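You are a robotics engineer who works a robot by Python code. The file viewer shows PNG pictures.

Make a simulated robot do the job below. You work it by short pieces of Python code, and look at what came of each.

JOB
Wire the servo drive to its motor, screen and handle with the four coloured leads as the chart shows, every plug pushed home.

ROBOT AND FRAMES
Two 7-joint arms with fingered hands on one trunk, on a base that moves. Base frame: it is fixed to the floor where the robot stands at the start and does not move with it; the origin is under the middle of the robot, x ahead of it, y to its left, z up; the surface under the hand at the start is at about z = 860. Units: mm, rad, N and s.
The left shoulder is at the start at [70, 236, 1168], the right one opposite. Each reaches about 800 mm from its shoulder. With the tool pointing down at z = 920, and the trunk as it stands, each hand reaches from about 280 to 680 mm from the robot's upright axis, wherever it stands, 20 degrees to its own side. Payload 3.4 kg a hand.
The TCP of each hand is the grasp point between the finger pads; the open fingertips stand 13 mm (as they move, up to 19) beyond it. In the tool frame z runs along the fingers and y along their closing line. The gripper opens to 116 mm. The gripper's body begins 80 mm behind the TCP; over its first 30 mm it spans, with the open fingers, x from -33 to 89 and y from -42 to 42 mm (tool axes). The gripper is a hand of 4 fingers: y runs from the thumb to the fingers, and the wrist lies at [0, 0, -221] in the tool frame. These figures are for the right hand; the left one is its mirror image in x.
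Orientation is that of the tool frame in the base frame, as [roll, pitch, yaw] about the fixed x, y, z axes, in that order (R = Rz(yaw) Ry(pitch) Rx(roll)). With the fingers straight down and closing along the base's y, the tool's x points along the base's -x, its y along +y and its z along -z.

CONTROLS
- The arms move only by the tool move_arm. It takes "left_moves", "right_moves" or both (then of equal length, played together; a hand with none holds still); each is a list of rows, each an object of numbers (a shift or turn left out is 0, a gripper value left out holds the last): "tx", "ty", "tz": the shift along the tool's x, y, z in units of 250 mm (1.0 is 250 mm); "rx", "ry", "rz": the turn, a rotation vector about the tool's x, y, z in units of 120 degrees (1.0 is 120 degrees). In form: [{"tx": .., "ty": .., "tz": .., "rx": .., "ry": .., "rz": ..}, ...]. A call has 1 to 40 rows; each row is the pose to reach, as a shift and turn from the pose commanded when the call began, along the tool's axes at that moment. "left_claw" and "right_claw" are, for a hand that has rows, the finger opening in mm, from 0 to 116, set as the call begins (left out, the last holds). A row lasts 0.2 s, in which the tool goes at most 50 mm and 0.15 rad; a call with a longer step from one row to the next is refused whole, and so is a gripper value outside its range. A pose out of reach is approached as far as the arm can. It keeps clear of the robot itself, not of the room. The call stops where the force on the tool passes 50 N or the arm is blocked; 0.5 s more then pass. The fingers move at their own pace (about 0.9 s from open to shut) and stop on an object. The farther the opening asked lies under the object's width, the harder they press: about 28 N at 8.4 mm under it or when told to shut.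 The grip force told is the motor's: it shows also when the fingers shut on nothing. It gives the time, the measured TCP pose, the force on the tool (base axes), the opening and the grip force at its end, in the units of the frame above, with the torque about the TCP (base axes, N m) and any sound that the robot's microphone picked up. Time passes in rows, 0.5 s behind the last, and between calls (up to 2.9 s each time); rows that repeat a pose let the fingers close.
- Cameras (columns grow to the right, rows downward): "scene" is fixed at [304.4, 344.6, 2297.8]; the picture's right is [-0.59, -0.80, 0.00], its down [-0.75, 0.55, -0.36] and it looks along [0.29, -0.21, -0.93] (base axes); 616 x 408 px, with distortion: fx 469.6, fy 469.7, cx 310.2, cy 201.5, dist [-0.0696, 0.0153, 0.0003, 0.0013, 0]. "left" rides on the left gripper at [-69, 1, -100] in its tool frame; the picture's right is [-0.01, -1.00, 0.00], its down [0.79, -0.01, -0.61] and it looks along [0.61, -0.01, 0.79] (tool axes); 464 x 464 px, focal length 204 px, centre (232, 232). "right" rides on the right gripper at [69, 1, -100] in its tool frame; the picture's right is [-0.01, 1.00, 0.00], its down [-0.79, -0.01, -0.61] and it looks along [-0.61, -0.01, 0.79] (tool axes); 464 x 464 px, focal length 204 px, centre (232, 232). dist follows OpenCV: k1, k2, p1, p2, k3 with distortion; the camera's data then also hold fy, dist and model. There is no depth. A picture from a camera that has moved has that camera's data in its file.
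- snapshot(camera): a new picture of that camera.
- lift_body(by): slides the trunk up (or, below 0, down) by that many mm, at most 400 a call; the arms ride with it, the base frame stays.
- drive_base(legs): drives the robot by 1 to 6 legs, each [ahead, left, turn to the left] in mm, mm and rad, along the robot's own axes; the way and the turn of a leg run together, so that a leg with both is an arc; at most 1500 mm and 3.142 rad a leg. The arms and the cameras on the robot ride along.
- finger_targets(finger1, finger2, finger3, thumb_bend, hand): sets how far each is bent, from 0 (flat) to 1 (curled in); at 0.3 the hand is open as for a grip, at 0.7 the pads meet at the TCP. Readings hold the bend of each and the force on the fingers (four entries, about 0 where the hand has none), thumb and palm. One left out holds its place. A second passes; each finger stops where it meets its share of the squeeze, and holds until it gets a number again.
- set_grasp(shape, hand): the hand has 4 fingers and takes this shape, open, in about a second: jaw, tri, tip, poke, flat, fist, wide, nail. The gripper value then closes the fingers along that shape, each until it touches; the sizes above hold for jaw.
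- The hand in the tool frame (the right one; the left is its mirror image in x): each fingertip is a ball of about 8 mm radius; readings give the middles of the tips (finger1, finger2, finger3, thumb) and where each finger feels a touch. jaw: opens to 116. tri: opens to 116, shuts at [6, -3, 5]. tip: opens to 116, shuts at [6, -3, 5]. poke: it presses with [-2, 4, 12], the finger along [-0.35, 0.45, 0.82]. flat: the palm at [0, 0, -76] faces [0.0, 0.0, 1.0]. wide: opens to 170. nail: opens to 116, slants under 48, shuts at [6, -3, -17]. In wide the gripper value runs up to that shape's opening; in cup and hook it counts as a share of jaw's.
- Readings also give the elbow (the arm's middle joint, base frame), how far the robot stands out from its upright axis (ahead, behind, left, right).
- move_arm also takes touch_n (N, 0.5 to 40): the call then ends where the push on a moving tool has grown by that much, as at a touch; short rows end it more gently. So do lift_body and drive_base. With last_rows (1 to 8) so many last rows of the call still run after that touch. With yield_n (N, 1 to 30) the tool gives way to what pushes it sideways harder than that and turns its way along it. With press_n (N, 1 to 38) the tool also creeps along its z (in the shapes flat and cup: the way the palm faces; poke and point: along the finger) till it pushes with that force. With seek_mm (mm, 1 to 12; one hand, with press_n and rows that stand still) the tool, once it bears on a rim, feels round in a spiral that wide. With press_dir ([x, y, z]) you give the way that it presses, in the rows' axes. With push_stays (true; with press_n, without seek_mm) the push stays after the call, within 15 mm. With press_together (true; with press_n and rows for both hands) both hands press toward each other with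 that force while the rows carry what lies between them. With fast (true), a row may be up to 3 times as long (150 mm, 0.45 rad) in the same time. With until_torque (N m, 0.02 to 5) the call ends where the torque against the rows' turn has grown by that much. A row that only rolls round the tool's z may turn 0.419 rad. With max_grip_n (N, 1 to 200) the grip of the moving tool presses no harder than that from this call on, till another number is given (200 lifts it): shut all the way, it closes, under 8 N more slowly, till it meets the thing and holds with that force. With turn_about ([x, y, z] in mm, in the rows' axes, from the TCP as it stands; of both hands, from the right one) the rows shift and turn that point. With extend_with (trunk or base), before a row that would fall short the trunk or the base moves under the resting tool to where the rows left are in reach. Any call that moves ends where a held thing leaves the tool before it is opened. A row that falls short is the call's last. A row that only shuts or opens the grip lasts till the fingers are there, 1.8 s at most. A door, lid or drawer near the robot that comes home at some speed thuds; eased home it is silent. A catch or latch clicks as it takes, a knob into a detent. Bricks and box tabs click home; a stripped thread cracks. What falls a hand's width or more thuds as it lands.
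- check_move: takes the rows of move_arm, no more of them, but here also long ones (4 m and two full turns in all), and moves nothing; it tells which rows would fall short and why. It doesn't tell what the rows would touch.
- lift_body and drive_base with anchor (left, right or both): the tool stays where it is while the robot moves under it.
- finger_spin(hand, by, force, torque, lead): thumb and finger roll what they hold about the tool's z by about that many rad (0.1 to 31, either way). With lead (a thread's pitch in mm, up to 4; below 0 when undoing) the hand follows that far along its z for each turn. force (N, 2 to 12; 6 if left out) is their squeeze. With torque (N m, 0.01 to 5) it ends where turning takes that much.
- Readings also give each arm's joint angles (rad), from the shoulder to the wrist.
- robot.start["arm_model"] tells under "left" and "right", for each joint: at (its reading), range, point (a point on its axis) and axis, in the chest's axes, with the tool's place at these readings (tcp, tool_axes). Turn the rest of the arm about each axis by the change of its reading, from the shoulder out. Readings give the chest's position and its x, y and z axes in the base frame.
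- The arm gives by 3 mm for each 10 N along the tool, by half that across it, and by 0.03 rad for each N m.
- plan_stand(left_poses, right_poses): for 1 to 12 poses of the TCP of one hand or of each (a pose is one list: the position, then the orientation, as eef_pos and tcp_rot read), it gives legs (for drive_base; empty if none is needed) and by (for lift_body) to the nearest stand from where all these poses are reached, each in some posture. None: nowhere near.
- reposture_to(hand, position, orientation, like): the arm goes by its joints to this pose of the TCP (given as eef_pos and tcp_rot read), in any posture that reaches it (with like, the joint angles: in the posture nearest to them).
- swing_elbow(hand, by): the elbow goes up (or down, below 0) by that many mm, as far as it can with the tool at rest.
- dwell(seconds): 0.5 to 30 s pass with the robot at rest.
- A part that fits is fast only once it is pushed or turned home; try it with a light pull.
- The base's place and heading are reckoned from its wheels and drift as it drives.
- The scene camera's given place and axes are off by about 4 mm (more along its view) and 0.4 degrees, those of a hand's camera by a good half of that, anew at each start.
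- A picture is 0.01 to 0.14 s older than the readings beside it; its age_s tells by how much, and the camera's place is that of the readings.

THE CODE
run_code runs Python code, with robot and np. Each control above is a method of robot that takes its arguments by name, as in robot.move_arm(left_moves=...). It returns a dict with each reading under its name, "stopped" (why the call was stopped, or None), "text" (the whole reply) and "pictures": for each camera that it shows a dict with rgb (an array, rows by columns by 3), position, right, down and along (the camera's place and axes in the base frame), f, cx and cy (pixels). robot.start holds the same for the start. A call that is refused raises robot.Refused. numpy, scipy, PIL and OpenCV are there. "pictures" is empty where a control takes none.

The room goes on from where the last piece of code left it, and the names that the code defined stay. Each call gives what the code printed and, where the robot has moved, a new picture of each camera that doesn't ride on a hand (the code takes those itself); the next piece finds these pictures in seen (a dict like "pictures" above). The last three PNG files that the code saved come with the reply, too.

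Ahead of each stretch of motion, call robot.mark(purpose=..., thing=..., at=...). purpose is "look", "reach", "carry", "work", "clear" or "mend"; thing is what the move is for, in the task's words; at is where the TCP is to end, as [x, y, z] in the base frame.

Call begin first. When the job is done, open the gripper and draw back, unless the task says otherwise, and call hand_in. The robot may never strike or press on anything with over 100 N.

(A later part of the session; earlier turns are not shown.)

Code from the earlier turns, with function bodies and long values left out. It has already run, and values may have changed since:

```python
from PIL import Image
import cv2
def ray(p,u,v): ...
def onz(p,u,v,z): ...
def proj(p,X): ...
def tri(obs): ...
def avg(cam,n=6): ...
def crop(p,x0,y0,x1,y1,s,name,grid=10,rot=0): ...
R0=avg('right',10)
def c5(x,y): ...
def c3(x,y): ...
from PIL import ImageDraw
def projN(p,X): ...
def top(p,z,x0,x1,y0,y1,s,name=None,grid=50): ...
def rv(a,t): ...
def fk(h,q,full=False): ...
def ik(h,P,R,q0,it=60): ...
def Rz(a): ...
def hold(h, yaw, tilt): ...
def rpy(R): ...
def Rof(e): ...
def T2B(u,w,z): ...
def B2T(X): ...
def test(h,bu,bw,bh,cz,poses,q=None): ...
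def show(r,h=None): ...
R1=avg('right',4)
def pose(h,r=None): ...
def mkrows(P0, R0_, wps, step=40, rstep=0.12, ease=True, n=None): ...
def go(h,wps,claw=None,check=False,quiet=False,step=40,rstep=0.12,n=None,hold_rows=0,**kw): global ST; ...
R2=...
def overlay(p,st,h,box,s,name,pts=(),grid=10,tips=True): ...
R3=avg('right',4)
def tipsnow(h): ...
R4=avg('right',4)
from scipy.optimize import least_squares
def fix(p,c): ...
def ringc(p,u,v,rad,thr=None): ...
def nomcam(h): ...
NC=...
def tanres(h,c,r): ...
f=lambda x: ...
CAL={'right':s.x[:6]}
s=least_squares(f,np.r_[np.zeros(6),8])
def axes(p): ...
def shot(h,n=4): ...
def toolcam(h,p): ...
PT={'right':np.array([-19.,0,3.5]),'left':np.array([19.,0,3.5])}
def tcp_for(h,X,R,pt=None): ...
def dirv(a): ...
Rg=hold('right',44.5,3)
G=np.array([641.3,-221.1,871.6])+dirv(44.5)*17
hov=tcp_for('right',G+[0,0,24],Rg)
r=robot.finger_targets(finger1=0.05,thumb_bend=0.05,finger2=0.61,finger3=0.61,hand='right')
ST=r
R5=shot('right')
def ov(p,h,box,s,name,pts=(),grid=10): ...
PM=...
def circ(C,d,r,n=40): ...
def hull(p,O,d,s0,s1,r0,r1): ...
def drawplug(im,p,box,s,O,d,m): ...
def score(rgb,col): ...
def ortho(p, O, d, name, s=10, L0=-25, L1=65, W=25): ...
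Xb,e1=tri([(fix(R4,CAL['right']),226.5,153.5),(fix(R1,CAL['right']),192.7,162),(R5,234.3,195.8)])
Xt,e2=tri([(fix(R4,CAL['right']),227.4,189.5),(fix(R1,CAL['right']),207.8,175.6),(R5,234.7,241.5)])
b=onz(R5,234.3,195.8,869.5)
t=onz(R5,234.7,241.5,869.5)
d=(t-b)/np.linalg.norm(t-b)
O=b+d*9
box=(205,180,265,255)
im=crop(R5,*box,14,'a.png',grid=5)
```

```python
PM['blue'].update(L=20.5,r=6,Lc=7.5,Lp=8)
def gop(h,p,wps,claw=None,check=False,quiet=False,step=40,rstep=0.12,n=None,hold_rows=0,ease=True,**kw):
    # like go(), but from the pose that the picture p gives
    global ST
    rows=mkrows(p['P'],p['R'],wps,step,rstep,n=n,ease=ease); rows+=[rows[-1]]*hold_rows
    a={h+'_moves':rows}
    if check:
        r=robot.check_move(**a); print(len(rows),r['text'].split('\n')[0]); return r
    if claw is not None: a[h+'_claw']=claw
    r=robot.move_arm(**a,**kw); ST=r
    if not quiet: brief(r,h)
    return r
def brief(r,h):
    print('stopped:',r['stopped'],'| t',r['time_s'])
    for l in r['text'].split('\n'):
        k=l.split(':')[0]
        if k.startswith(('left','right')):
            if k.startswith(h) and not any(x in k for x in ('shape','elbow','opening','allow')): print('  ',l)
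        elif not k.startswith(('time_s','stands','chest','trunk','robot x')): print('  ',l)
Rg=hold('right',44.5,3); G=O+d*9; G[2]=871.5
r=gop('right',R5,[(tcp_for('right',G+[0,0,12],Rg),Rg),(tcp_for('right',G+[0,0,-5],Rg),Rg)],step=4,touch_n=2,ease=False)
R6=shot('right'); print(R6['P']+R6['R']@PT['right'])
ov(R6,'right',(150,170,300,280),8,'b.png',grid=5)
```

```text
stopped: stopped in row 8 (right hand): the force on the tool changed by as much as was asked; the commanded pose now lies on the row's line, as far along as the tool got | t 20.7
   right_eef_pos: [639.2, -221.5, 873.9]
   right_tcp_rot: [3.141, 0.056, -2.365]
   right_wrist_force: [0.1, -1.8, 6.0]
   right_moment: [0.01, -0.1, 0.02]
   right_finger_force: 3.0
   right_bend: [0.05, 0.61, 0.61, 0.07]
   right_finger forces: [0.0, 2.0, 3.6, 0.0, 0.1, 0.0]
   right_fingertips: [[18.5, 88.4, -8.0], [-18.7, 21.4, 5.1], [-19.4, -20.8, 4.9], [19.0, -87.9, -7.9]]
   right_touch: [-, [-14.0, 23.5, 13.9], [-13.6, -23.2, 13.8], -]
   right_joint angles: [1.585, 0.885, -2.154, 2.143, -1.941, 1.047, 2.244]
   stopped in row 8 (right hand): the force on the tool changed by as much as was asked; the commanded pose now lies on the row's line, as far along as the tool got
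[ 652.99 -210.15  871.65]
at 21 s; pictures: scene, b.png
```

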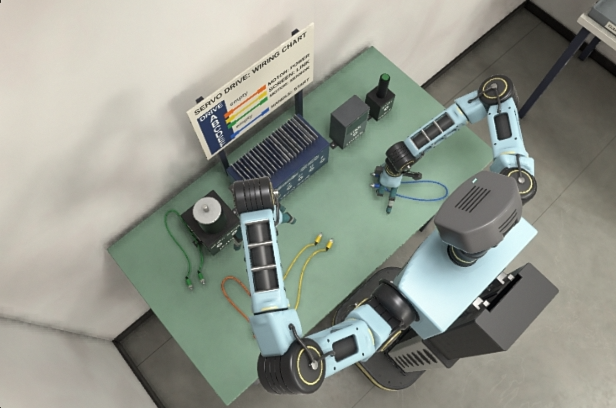

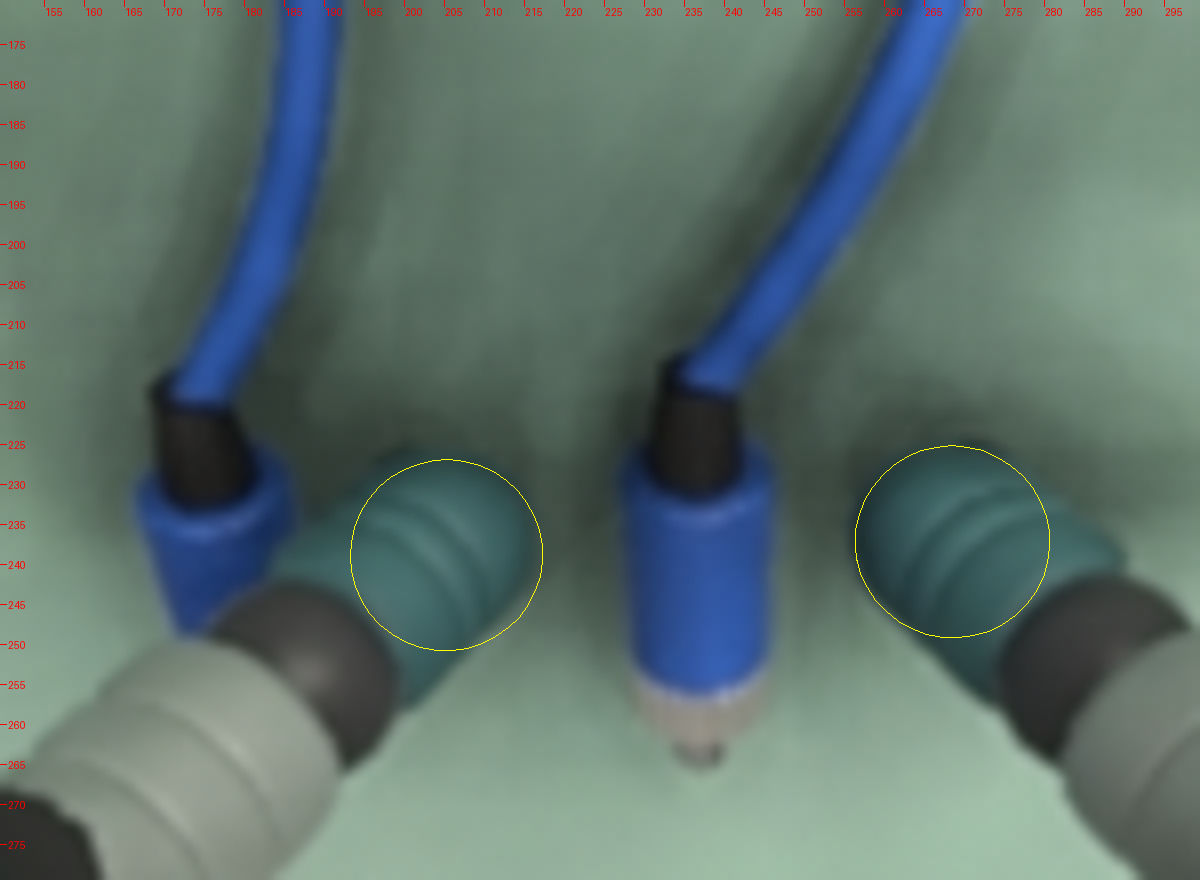

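```python
r=robot.finger_targets(finger2=0.72,finger3=0.72,hand='right'); ST=r; brief(r,'right')
R7=shot('right'); ov(R7,'right',(190,190,280,280),10,'a.png',grid=5)
```

```text
stopped: None | t 22.0
   right_eef_pos: [639.1, -221.6, 875.9]
   right_tcp_rot: [3.14, 0.056, -2.365]
   right_wrist_force: [-0.7, -0.8, 6.3]
   right_mean force: [-0.21, -0.44, 4.92]
   right_moment: [0.03, -0.04, 0.0]
   right_finger_force: 3.7
   right_bend: [0.05, 0.65, 0.65, 0.07]
   right_finger forces: [0.2, 3.1, 3.8, 0.0, 0.1, 0.0]
   right_fingertips: [[18.5, 88.4, -8.0], [-18.6, 14.8, 6.0], [-18.9, -15.1, 5.9], [19.0, -87.9, -7.9]]
   right_touch: [-, [-14.1, 16.2, 14.9], [-14.3, -16.7, 14.7], -]
   right_joint angles: [1.587, 0.883, -2.152, 2.142, -1.936, 1.047, 2.241]
at 23 s; pictures: scene, a.png
```

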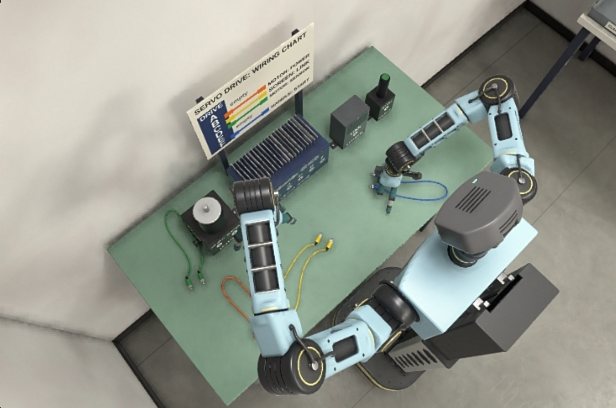

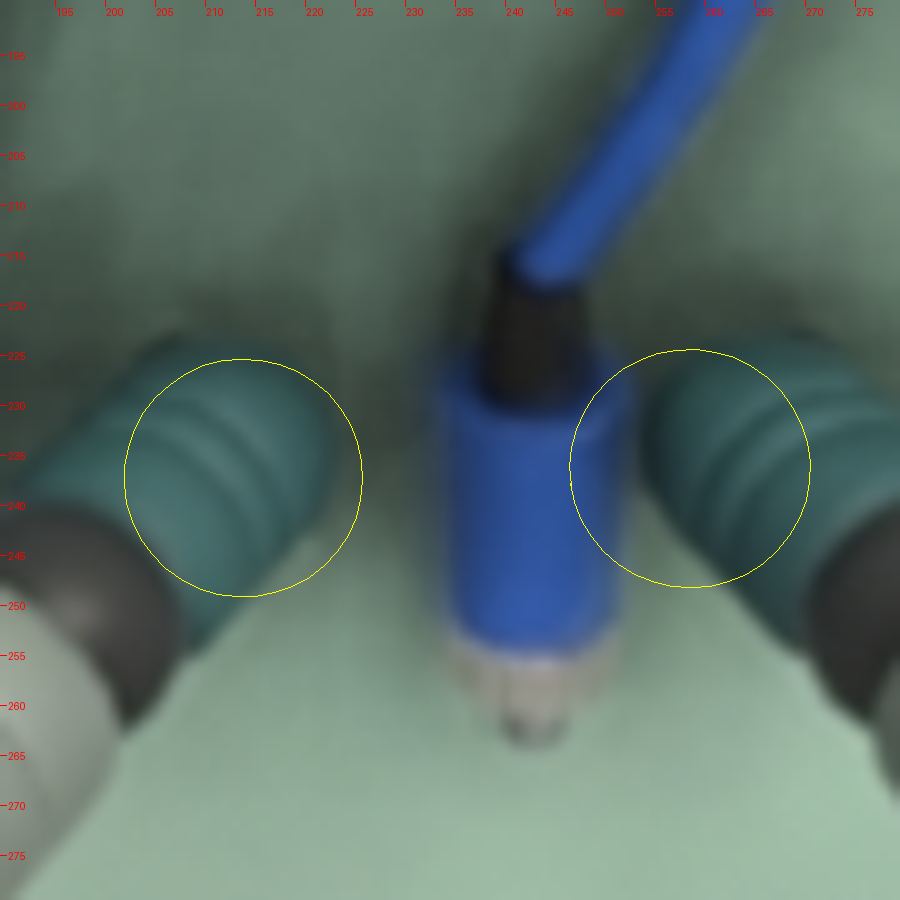

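```python
R8=shot('right',3); print(R8['P'],R7['P'],R6['P']); print(tipsnow('right'))
ov(R8,'right',(130,130,330,300),6,'a.png',grid=10)
ov(R6,'right',(130,130,330,300),6,'b.png',grid=10)
```

```text
[ 640.24 -221.21  875.21] [ 640.24 -221.21  875.21] [ 639.31 -223.58  874.09]
[[ 19.3   87.31  -4.05]
 [-18.74  19.74  10.  ]
 [-18.37 -17.74   9.92]
 [ 19.12 -88.06  -5.32]]
at 23 s; pictures: scene, a.png, b.png
```

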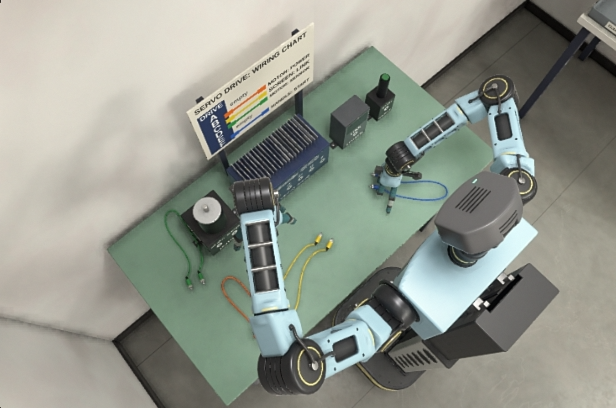

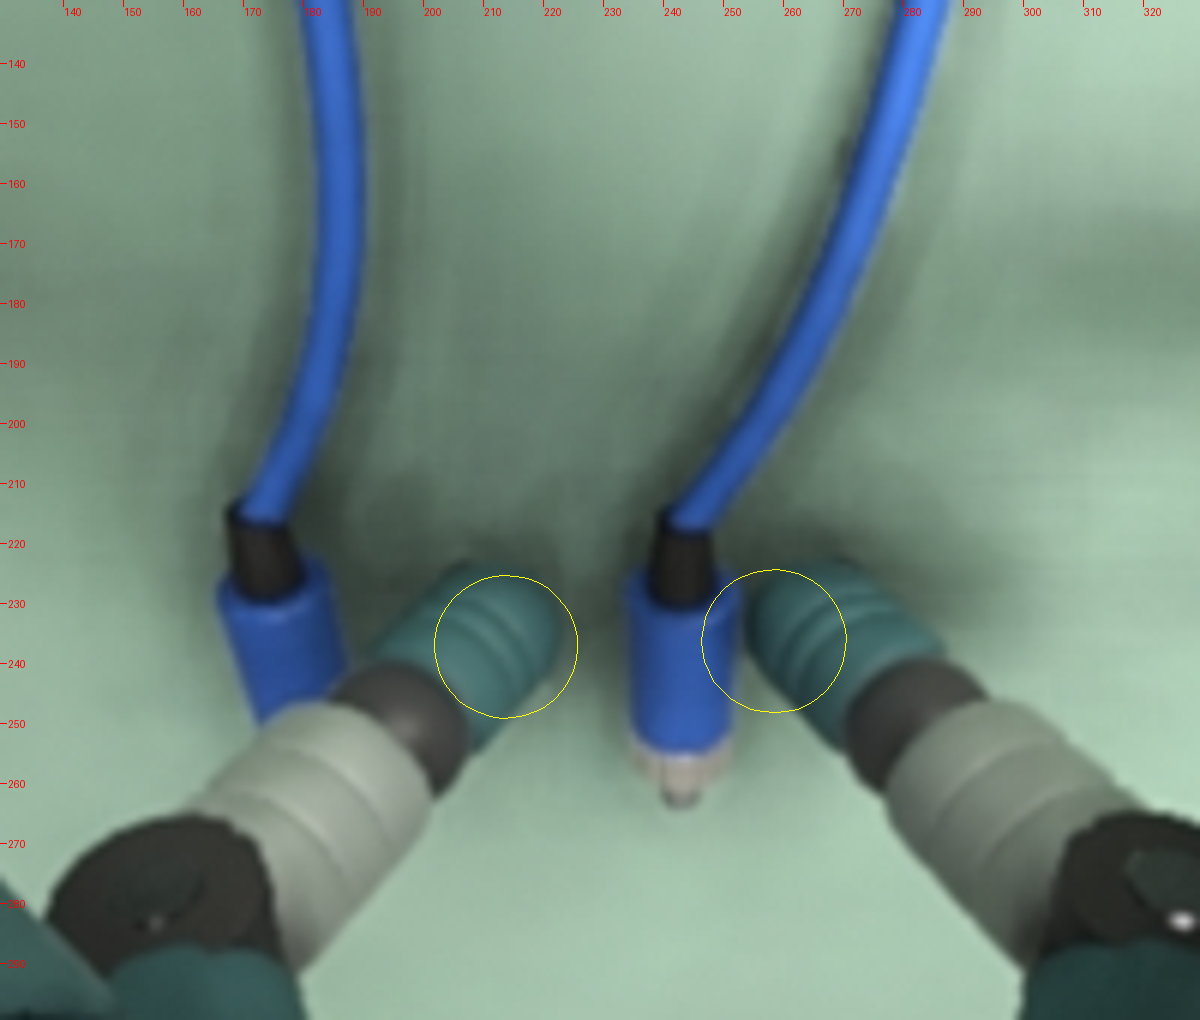

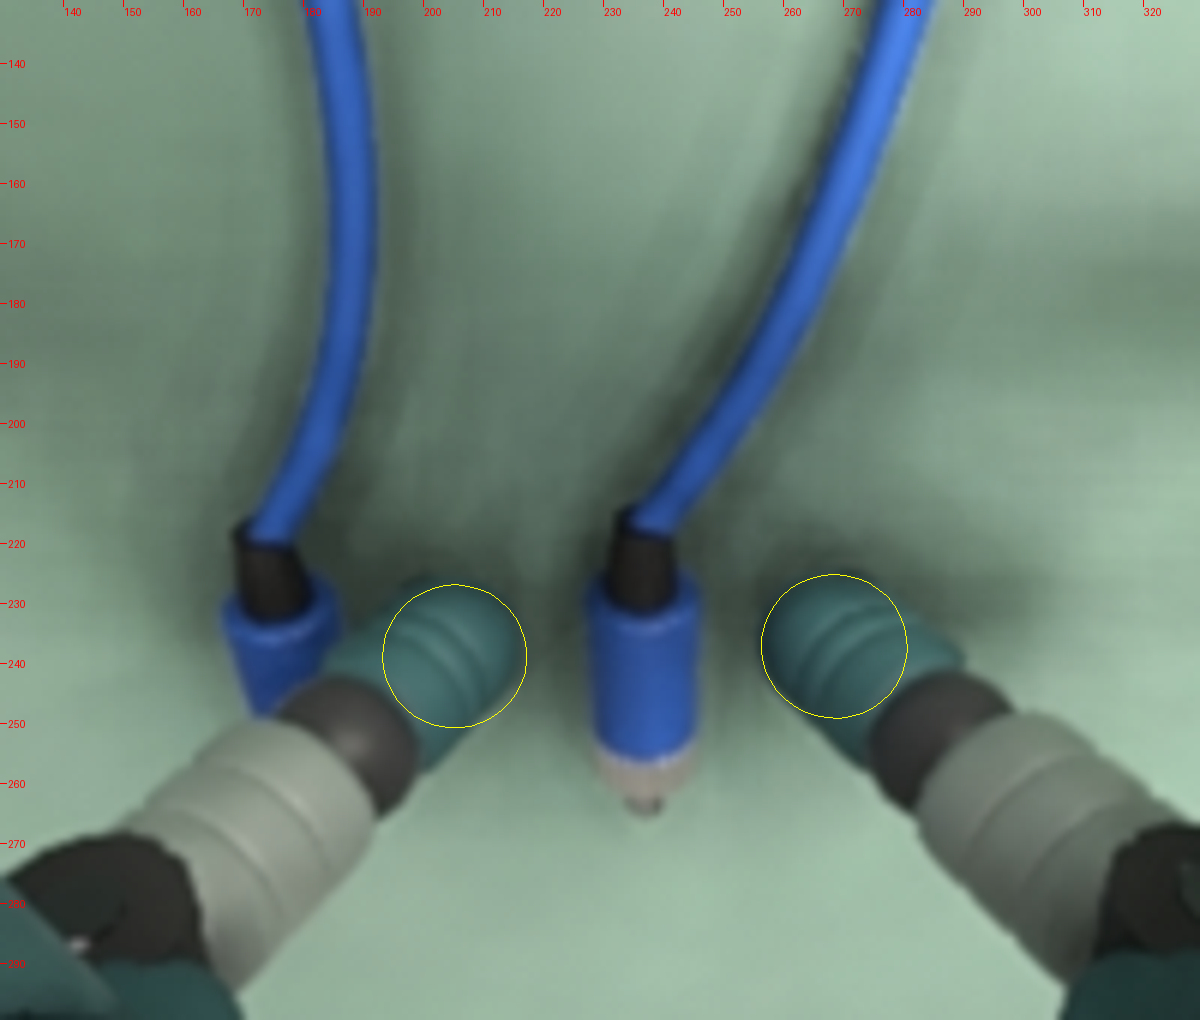

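```python
def rel(h,dW,n=2,hold_rows=0,quiet=False,**kw):
    global ST
    P,R=pose(h); t=R.T@np.array(dW,float)/250
    rows=[dict(tx=float(t[0]*k/n),ty=float(t[1]*k/n),tz=float(t[2]*k/n)) for k in range(1,n+1)]; rows+=[rows[-1]]*hold_rows
    r=robot.move_arm(**{h+'_moves':rows},**kw); ST=r
    if not quiet: brief(r,h)
    return r
rel('right',[0,0,2.5],n=2,hold_rows=2)
R9=shot('right',2); ov(R9,'right',(190,190,280,280),10,'a.png',grid=5)
```

```text
stopped: stopped in row 4 (right hand): the held thing left the tool; the commanded pose is now the measured one | t 24.4
   right_eef_pos: [640.0, -220.9, 876.1]
   right_tcp_rot: [-3.14, 0.06, -2.361]
   right_wrist_force: [0.1, -0.2, 1.8]
   right_mean force: [-0.12, 1.67, 5.33]
   right_moment: [0.02, -0.07, 0.02]
   right_finger_force: 1.2
   right_bend: [0.05, 0.65, 0.63, 0.07]
   right_finger forces: [0.0, 0.2, 2.6, 0.0, 0.0, 0.0]
   right_fingertips: [[18.5, 88.4, -8.0], [-19.7, 13.0, 7.1], [-19.1, -15.9, 8.4], [19.0, -87.9, -7.9]]
   right_touch: [-, -, [-14.1, -18.4, 18.8], -]
   right_joint angles: [1.59, 0.888, -2.15, 2.15, -1.939, 1.052, 2.244]
   stopped in row 4 (right hand): the held thing left the tool; the commanded pose is now the measured one
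at 25 s; pictures: scene, a.png
```

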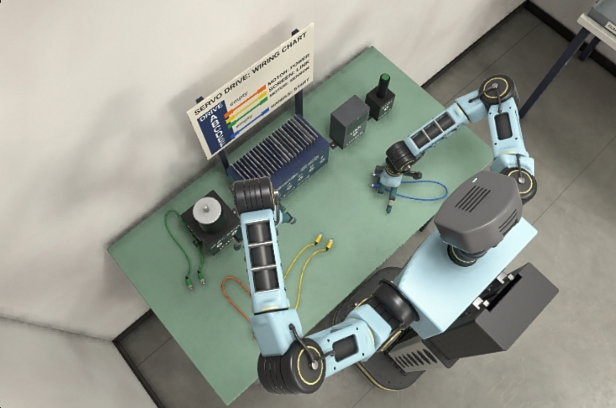

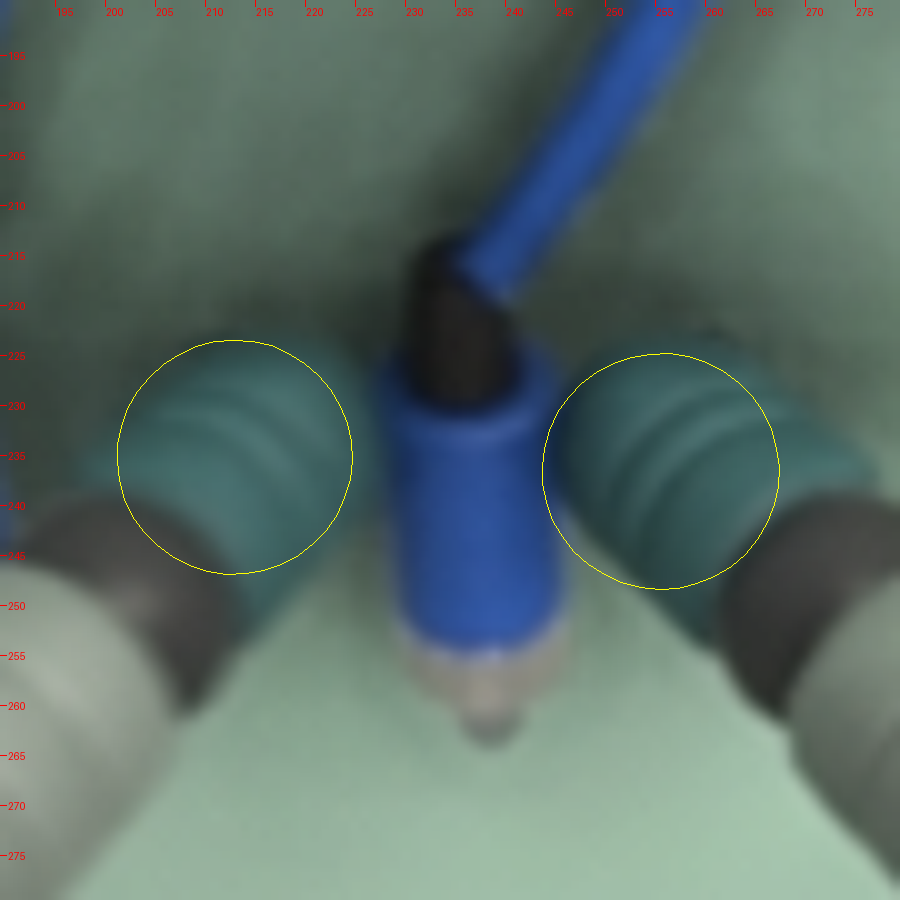

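```python
ST=robot.dwell(seconds=0.5); brief(ST,'right')
R9=shot('right',3); ov(R9,'right',(190,190,280,280),10,'a.png',grid=5)
```

```text
stopped: None | t 25.4
   right_eef_pos: [640.0, -221.2, 876.1]
   right_tcp_rot: [-3.141, 0.06, -2.363]
   right_wrist_force: [0.1, -0.9, 2.3]
   right_mean force: [0.11, -0.18, 1.38]
   right_moment: [-0.02, 0.0, 0.01]
   right_finger_force: 5.4
   right_bend: [0.05, 0.66, 0.67, 0.07]
   right_finger forces: [0.1, 4.0, 6.1, 0.1, 0.1, 0.0]
   right_fingertips: [[18.5, 88.4, -8.0], [-19.6, 13.0, 8.3], [-18.5, -10.7, 8.1], [19.0, -87.9, -7.9]]
   right_touch: [-, [-19.0, 7.4, 8.2], [-17.3, -6.7, 11.6], -]
   right_joint angles: [1.59, 0.888, -2.15, 2.15, -1.937, 1.052, 2.243]
at 25 s; pictures: scene, a.png
```

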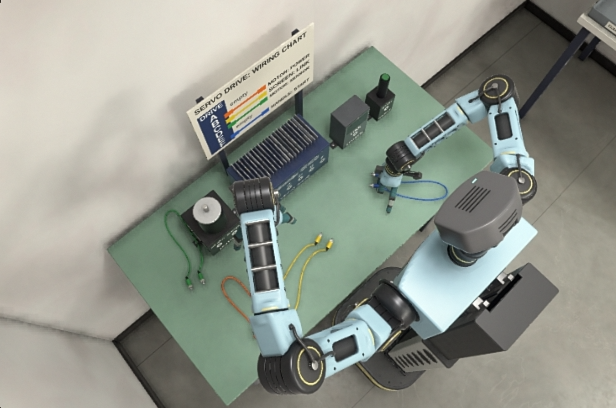

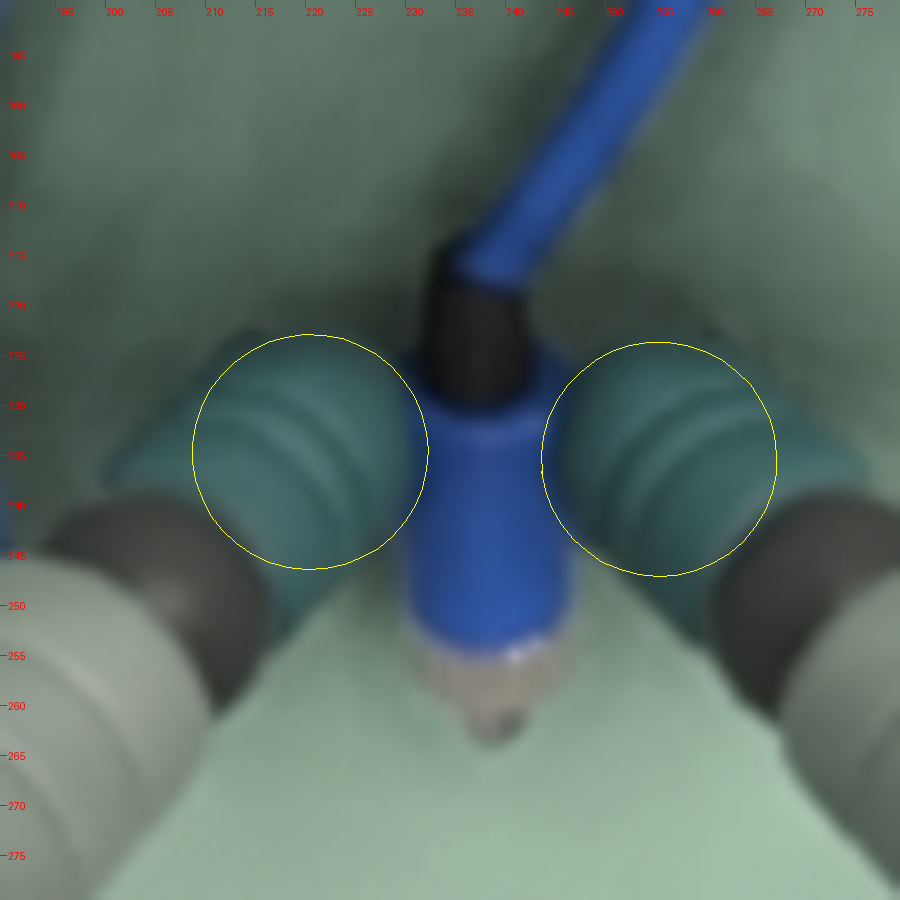

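```python
r=robot.finger_targets(finger2=0.85,finger3=0.85,hand='right'); ST=r; brief(r,'right')
R9=shot('right',1);R9=shot('right',2); ov(R9,'right',(190,190,280,280),10,'a.png',grid=5)
```

```text
stopped: None | t 26.2
   right_eef_pos: [639.9, -222.9, 875.5]
   right_tcp_rot: [-3.141, 0.06, -2.363]
   right_wrist_force: [-0.1, 0.3, 0.4]
   right_mean force: [0.0, 0.03, 0.98]
   right_moment: [0.0, -0.02, 0.01]
   right_finger_force: 3.8
   right_bend: [0.05, 0.67, 0.66, 0.07]
   right_finger forces: [0.1, 3.3, 3.4, 0.0, 0.0, 0.0]
   right_fingertips: [[18.5, 88.4, -8.0], [-18.8, 12.4, 5.3], [-18.9, -13.1, 7.5], [19.0, -87.9, -7.9]]
   right_touch: [-, [-19.0, 6.6, 7.6], [-18.1, -7.0, 8.6], -]
   right_joint angles: [1.59, 0.888, -2.152, 2.149, -1.937, 1.052, 2.243]
at 26 s; pictures: scene, a.png
```

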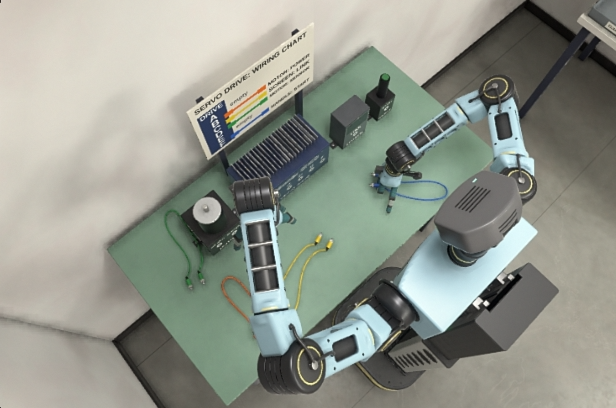

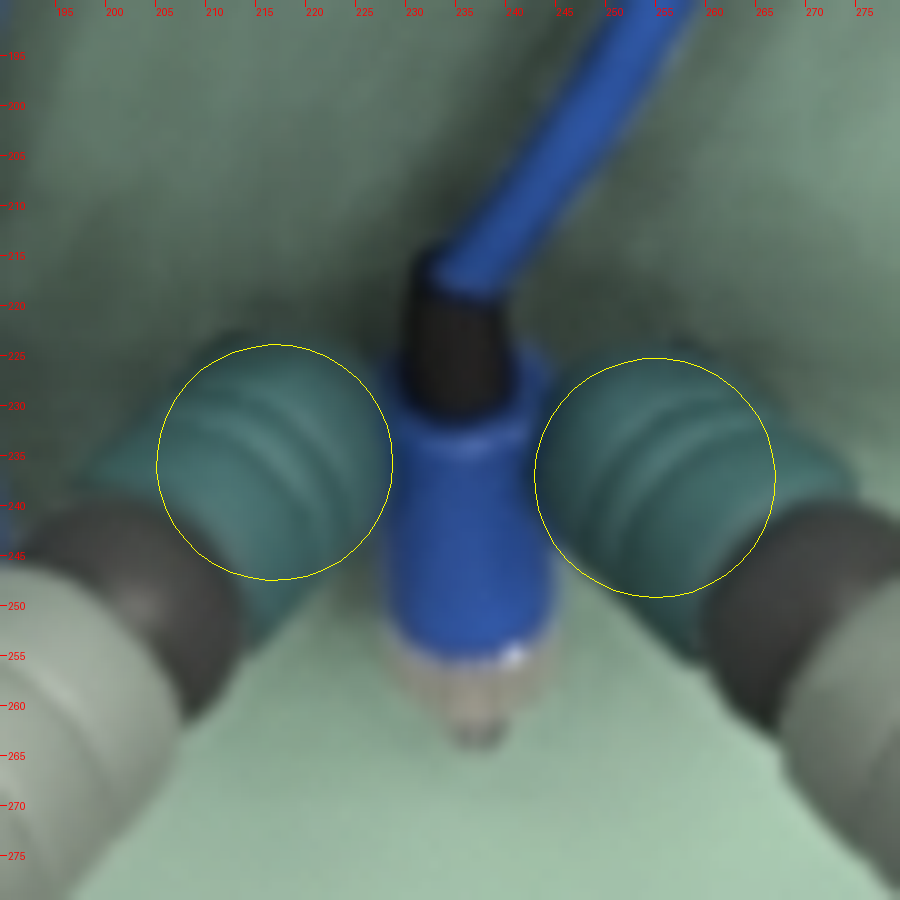

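```python
ST=robot.dwell(seconds=1.0); brief(ST,'right')
R9=shot('right',2); ov(R9,'right',(190,190,280,280),10,'a.png',grid=5)
```

```text
stopped: None | t 27.2
   right_eef_pos: [639.9, -222.9, 875.5]
   right_tcp_rot: [-3.141, 0.06, -2.363]
   right_wrist_force: [-1.0, 0.0, 0.3]
   right_mean force: [0.0, -0.17, 0.03]
   right_moment: [-0.01, 0.03, 0.0]
   right_finger_force: 3.1
   right_bend: [0.05, 0.67, 0.66, 0.07]
   right_finger forces: [0.1, 3.3, 3.4, 0.0, 0.0, 0.0]
   right_fingertips: [[18.5, 88.4, -8.0], [-18.8, 12.4, 5.3], [-18.9, -13.1, 7.5], [19.0, -87.9, -7.9]]
   right_touch: [-, [-19.9, 6.0, 8.3], [-18.7, -6.2, 7.8], -]
   right_joint angles: [1.59, 0.888, -2.152, 2.149, -1.937, 1.052, 2.243]
at 27 s; pictures: scene, a.png
```

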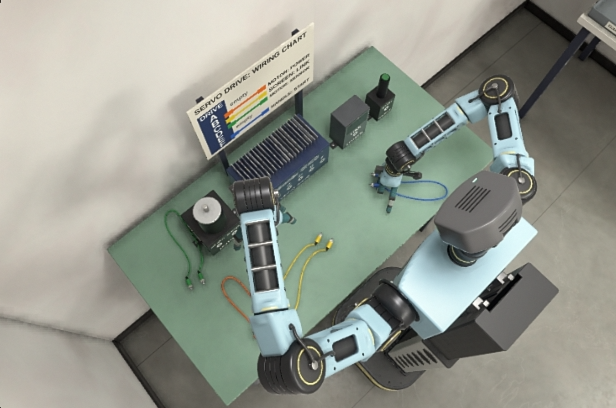

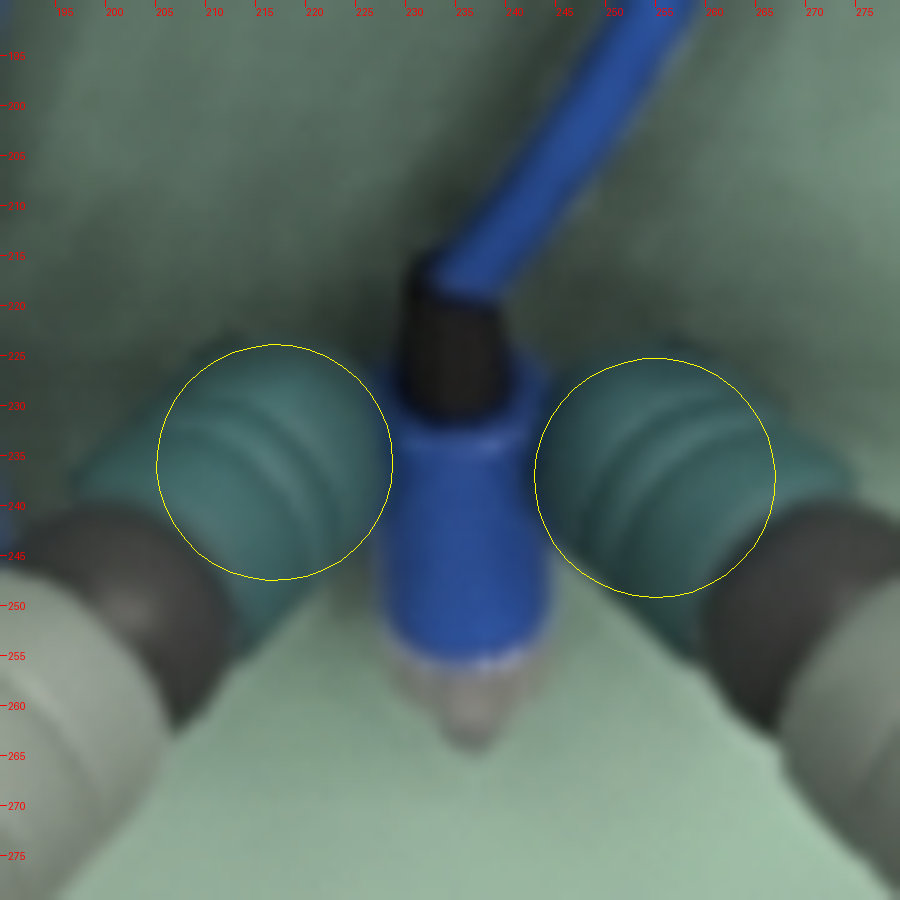

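```python
robot.mark(purpose='carry',thing='blue lead, first plug',at=[790,-107,912])
rel('right',[0,0,20],n=4)
R10=shot('right',1);R10=shot('right',3); ov(R10,'right',(190,190,280,280),10,'a.png',grid=5)
ov(R10,'right',(100,40,380,340),3,'b.png',grid=20)
```

```text
stopped: None | t 28.4
   right_eef_pos: [638.4, -221.1, 894.9]
   right_tcp_rot: [-3.141, 0.06, -2.363]
   right_wrist_force: [0.6, -0.1, 0.3]
   right_moment: [0.01, 0.0, 0.01]
   right_finger_force: 3.5
   right_bend: [0.05, 0.67, 0.66, 0.07]
   right_finger forces: [0.0, 3.3, 3.3, 0.0, 0.0, 0.1]
   right_fingertips: [[18.5, 88.4, -8.0], [-18.8, 12.4, 5.3], [-18.9, -13.1, 7.5], [19.0, -87.9, -7.9]]
   right_touch: [-, [-19.1, 6.3, 8.1], [-18.1, -6.8, 7.2], -]
   right_joint angles: [1.628, 0.916, -2.126, 2.187, -1.894, 1.093, 2.227]
at 28 s; pictures: scene, a.png, b.png
```

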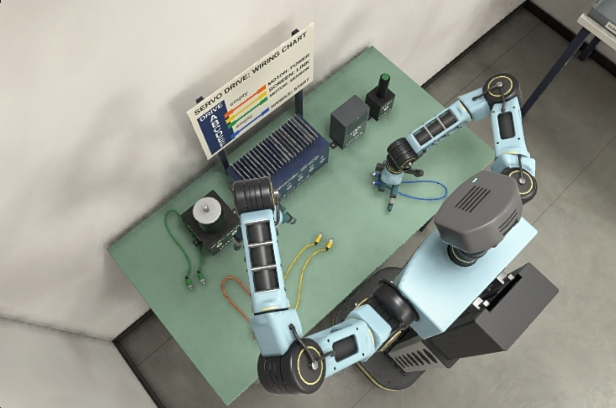

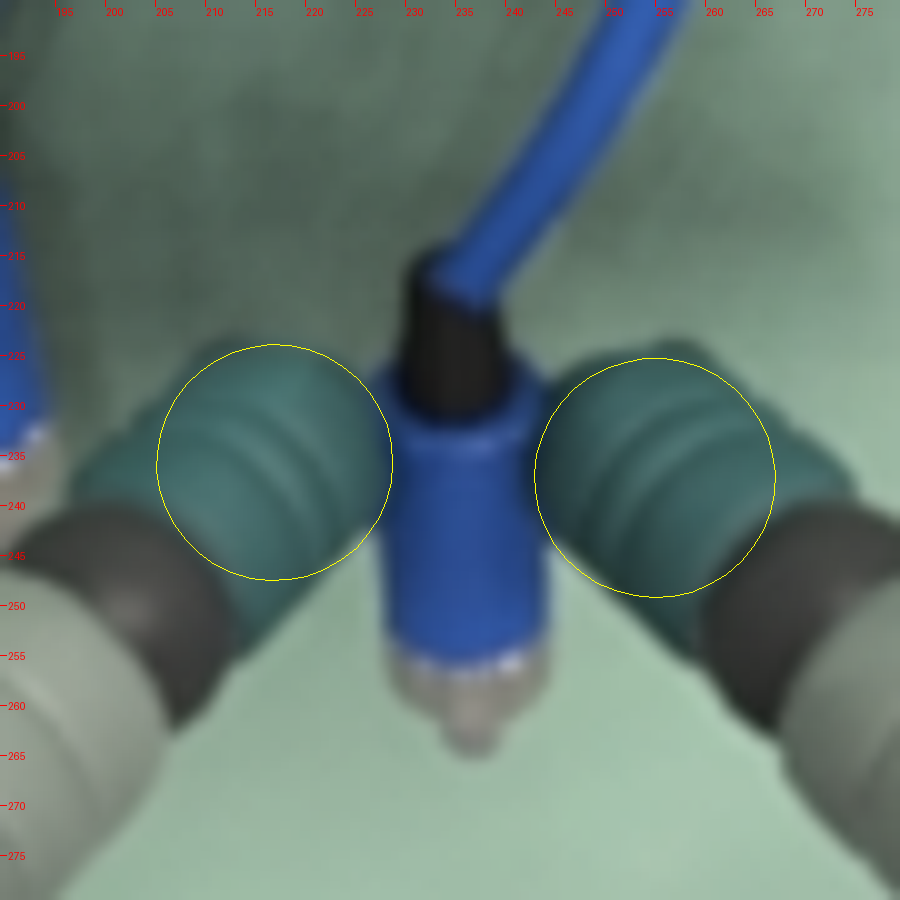

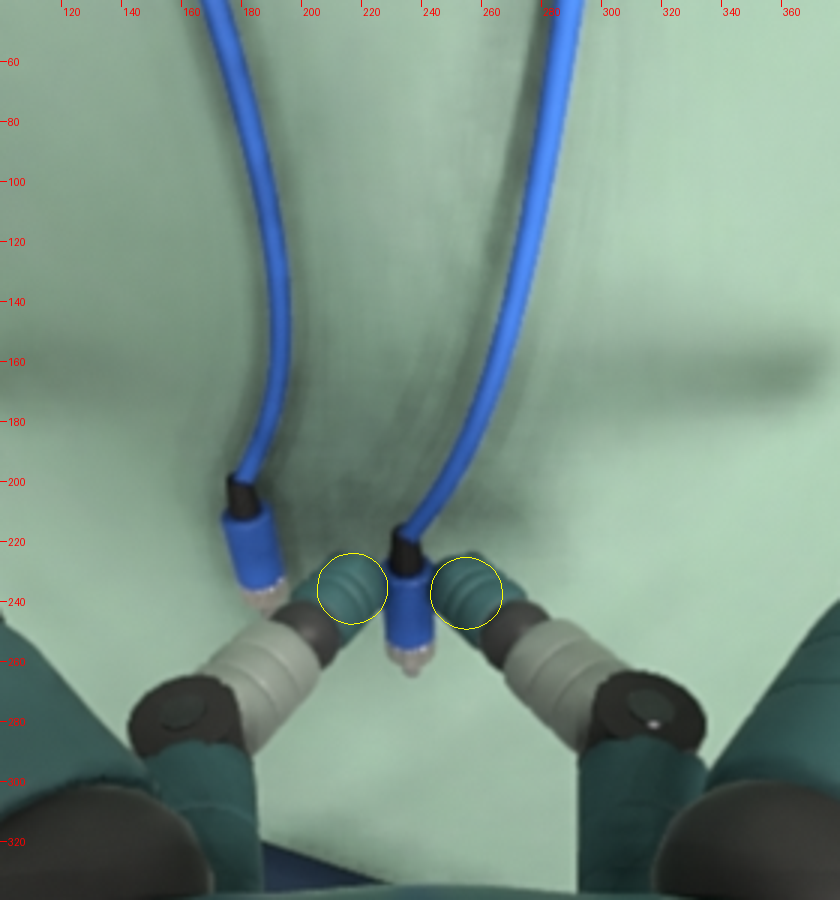

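```python
def inhand(h,p,col,boot,tip,zc,name='a.png',pitch=None,box=None):
    # plug axis from two pixels; the axis passes tool z=zc at the pinch; pitch from the known length unless given
    c=toolcam(h,p); m=PM[col]; Ltot=m['Lb']+m['L']+m['Lc']+m['Lp']; sx=-1 if h=='right' else 1
    def pts(pt):
        n=np.array([sx*np.sin(pt),0,np.cos(pt)]); X0=np.array([sx*19,0,zc]); out=[]
        for uv in (boot,tip):
            o,dd=ray(c,*uv); out.append(o+dd*((X0-o)@n)/(dd@n))
        return out
    ps=np.radians(np.arange(-25,25,.1)); Ls=np.array([np.linalg.norm(np.subtract(*pts(a))) for a in ps])
    pe=ps[np.argmin(abs(Ls-Ltot))]
    b,t=pts(pe if pitch is None else np.radians(pitch)); d=(t-b)/np.linalg.norm(t-b)
    O=b+d*m['Lb']
    print('pitch by length',np.degrees(pe).round(1),'len',np.linalg.norm(t-b).round(1),'tip',t,'dir',d.round(3),'pinch from body rear',((np.array([sx*19,0,zc])-O)@d).round(1))
    box=box or (205,200,270,290); im=crop(p,*box,12,name,grid=5); drawplug(im,c,box,12,O,d,m); im.save(name)
    return t,d
PM['blue'].update(Lp=7)
tipT,dT=inhand('right',R10,'blue',(234.2,216.3),(236.6,262.8),9.0,pitch=-3.4)
print(R10['R']@dT)
```

```text
pitch by length -1.8 len 45.2 tip [-48.81   0.25  10.77] dir [-1.    0.04  0.06] pinch from body rear 6.4
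[ 0.69  0.73 -0.  ]
at 28 s; pictures: a.png
```

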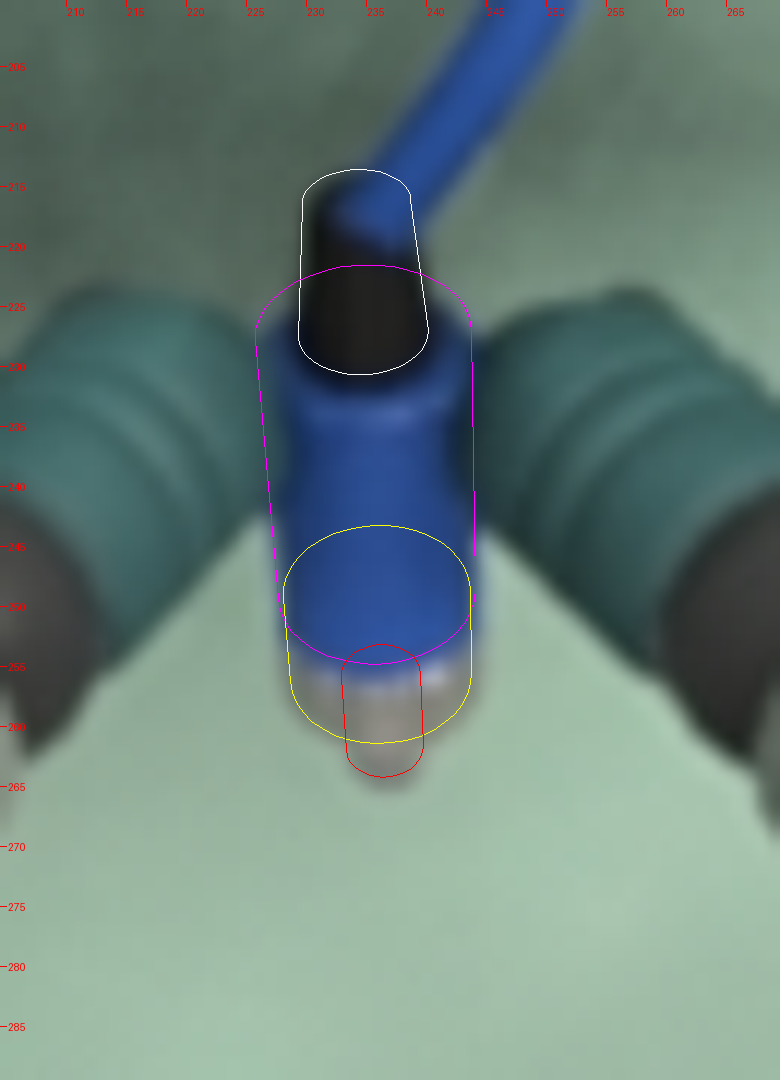

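```python
PM['blue'].update(Lb=10,Lp=7.3)
def aim(h,tipT,dT,X,yaw):
    # tool pose that puts the plug's tip at X, its axis level along yaw, the closing line level
    y=np.array([0,1.,0]); y=y-dT*(y@dT); y/=np.linalg.norm(y); A=np.stack([dT,y,np.cross(dT,y)],1)
    n=dirv(yaw); yw=hold(h,yaw,0)[:,1]; B=np.stack([n,yw,np.cross(n,yw)],1); R=B@A.T
    return np.array(X,float)-R@tipT,R
FY=4.8
SF=np.array([822.8,-104.7,910.0])
P1,R1_=aim('right',tipT,dT,SF-dirv(FY)*14,FY); P0,_=aim('right',tipT,dT,SF-dirv(FY)*60,FY)
print(P1,rpy(R1_))
wp=[(P0,R1_),(P1,R1_)]
r=gop('right',R10,wp,check=True,step=25,rstep=0.09)
if 'would fall short' not in r['text']:
    gop('right',R10,wp,step=25,rstep=0.09)
    R11=shot('right',1);R11=shot('right',3); print(R11['P']+R11['R']@tipT)
    ov(R11,'right',(180,200,300,320),9,'a.png',grid=5,pts=[SF])
    ov(R11,'right',(0,0,464,400),2,'b.png',grid=20)
```

```text
[ 759.56 -108.53  917.86] [-3.14  0.06 -3.09]
12 every row is in reach
stopped: None | t 31.4
   right_eef_pos: [759.4, -107.9, 919.4]
   right_tcp_rot: [3.139, 0.064, -3.092]
   right_wrist_force: [-0.8, -0.4, -0.3]
   right_moment: [0.0, -0.01, 0.0]
   right_finger_force: 3.1
   right_bend: [0.05, 0.67, 0.66, 0.07]
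   right_finger forces: [0.0, 3.2, 3.3, 0.0, 0.0, 0.0]
   right_fingertips: [[18.5, 88.4, -8.0], [-18.8, 12.4, 5.3], [-18.9, -13.1, 7.5], [19.0, -87.9, -7.9]]
   right_touch: [-, [-19.2, 5.5, 8.1], [-17.7, -7.2, 8.4], -]
   right_joint angles: [1.548, 0.412, -1.894, 1.559, -1.651, 1.215, 2.787]
[ 806.5 -106.   911.3]
at 31 s; pictures: scene, a.png, b.png
```

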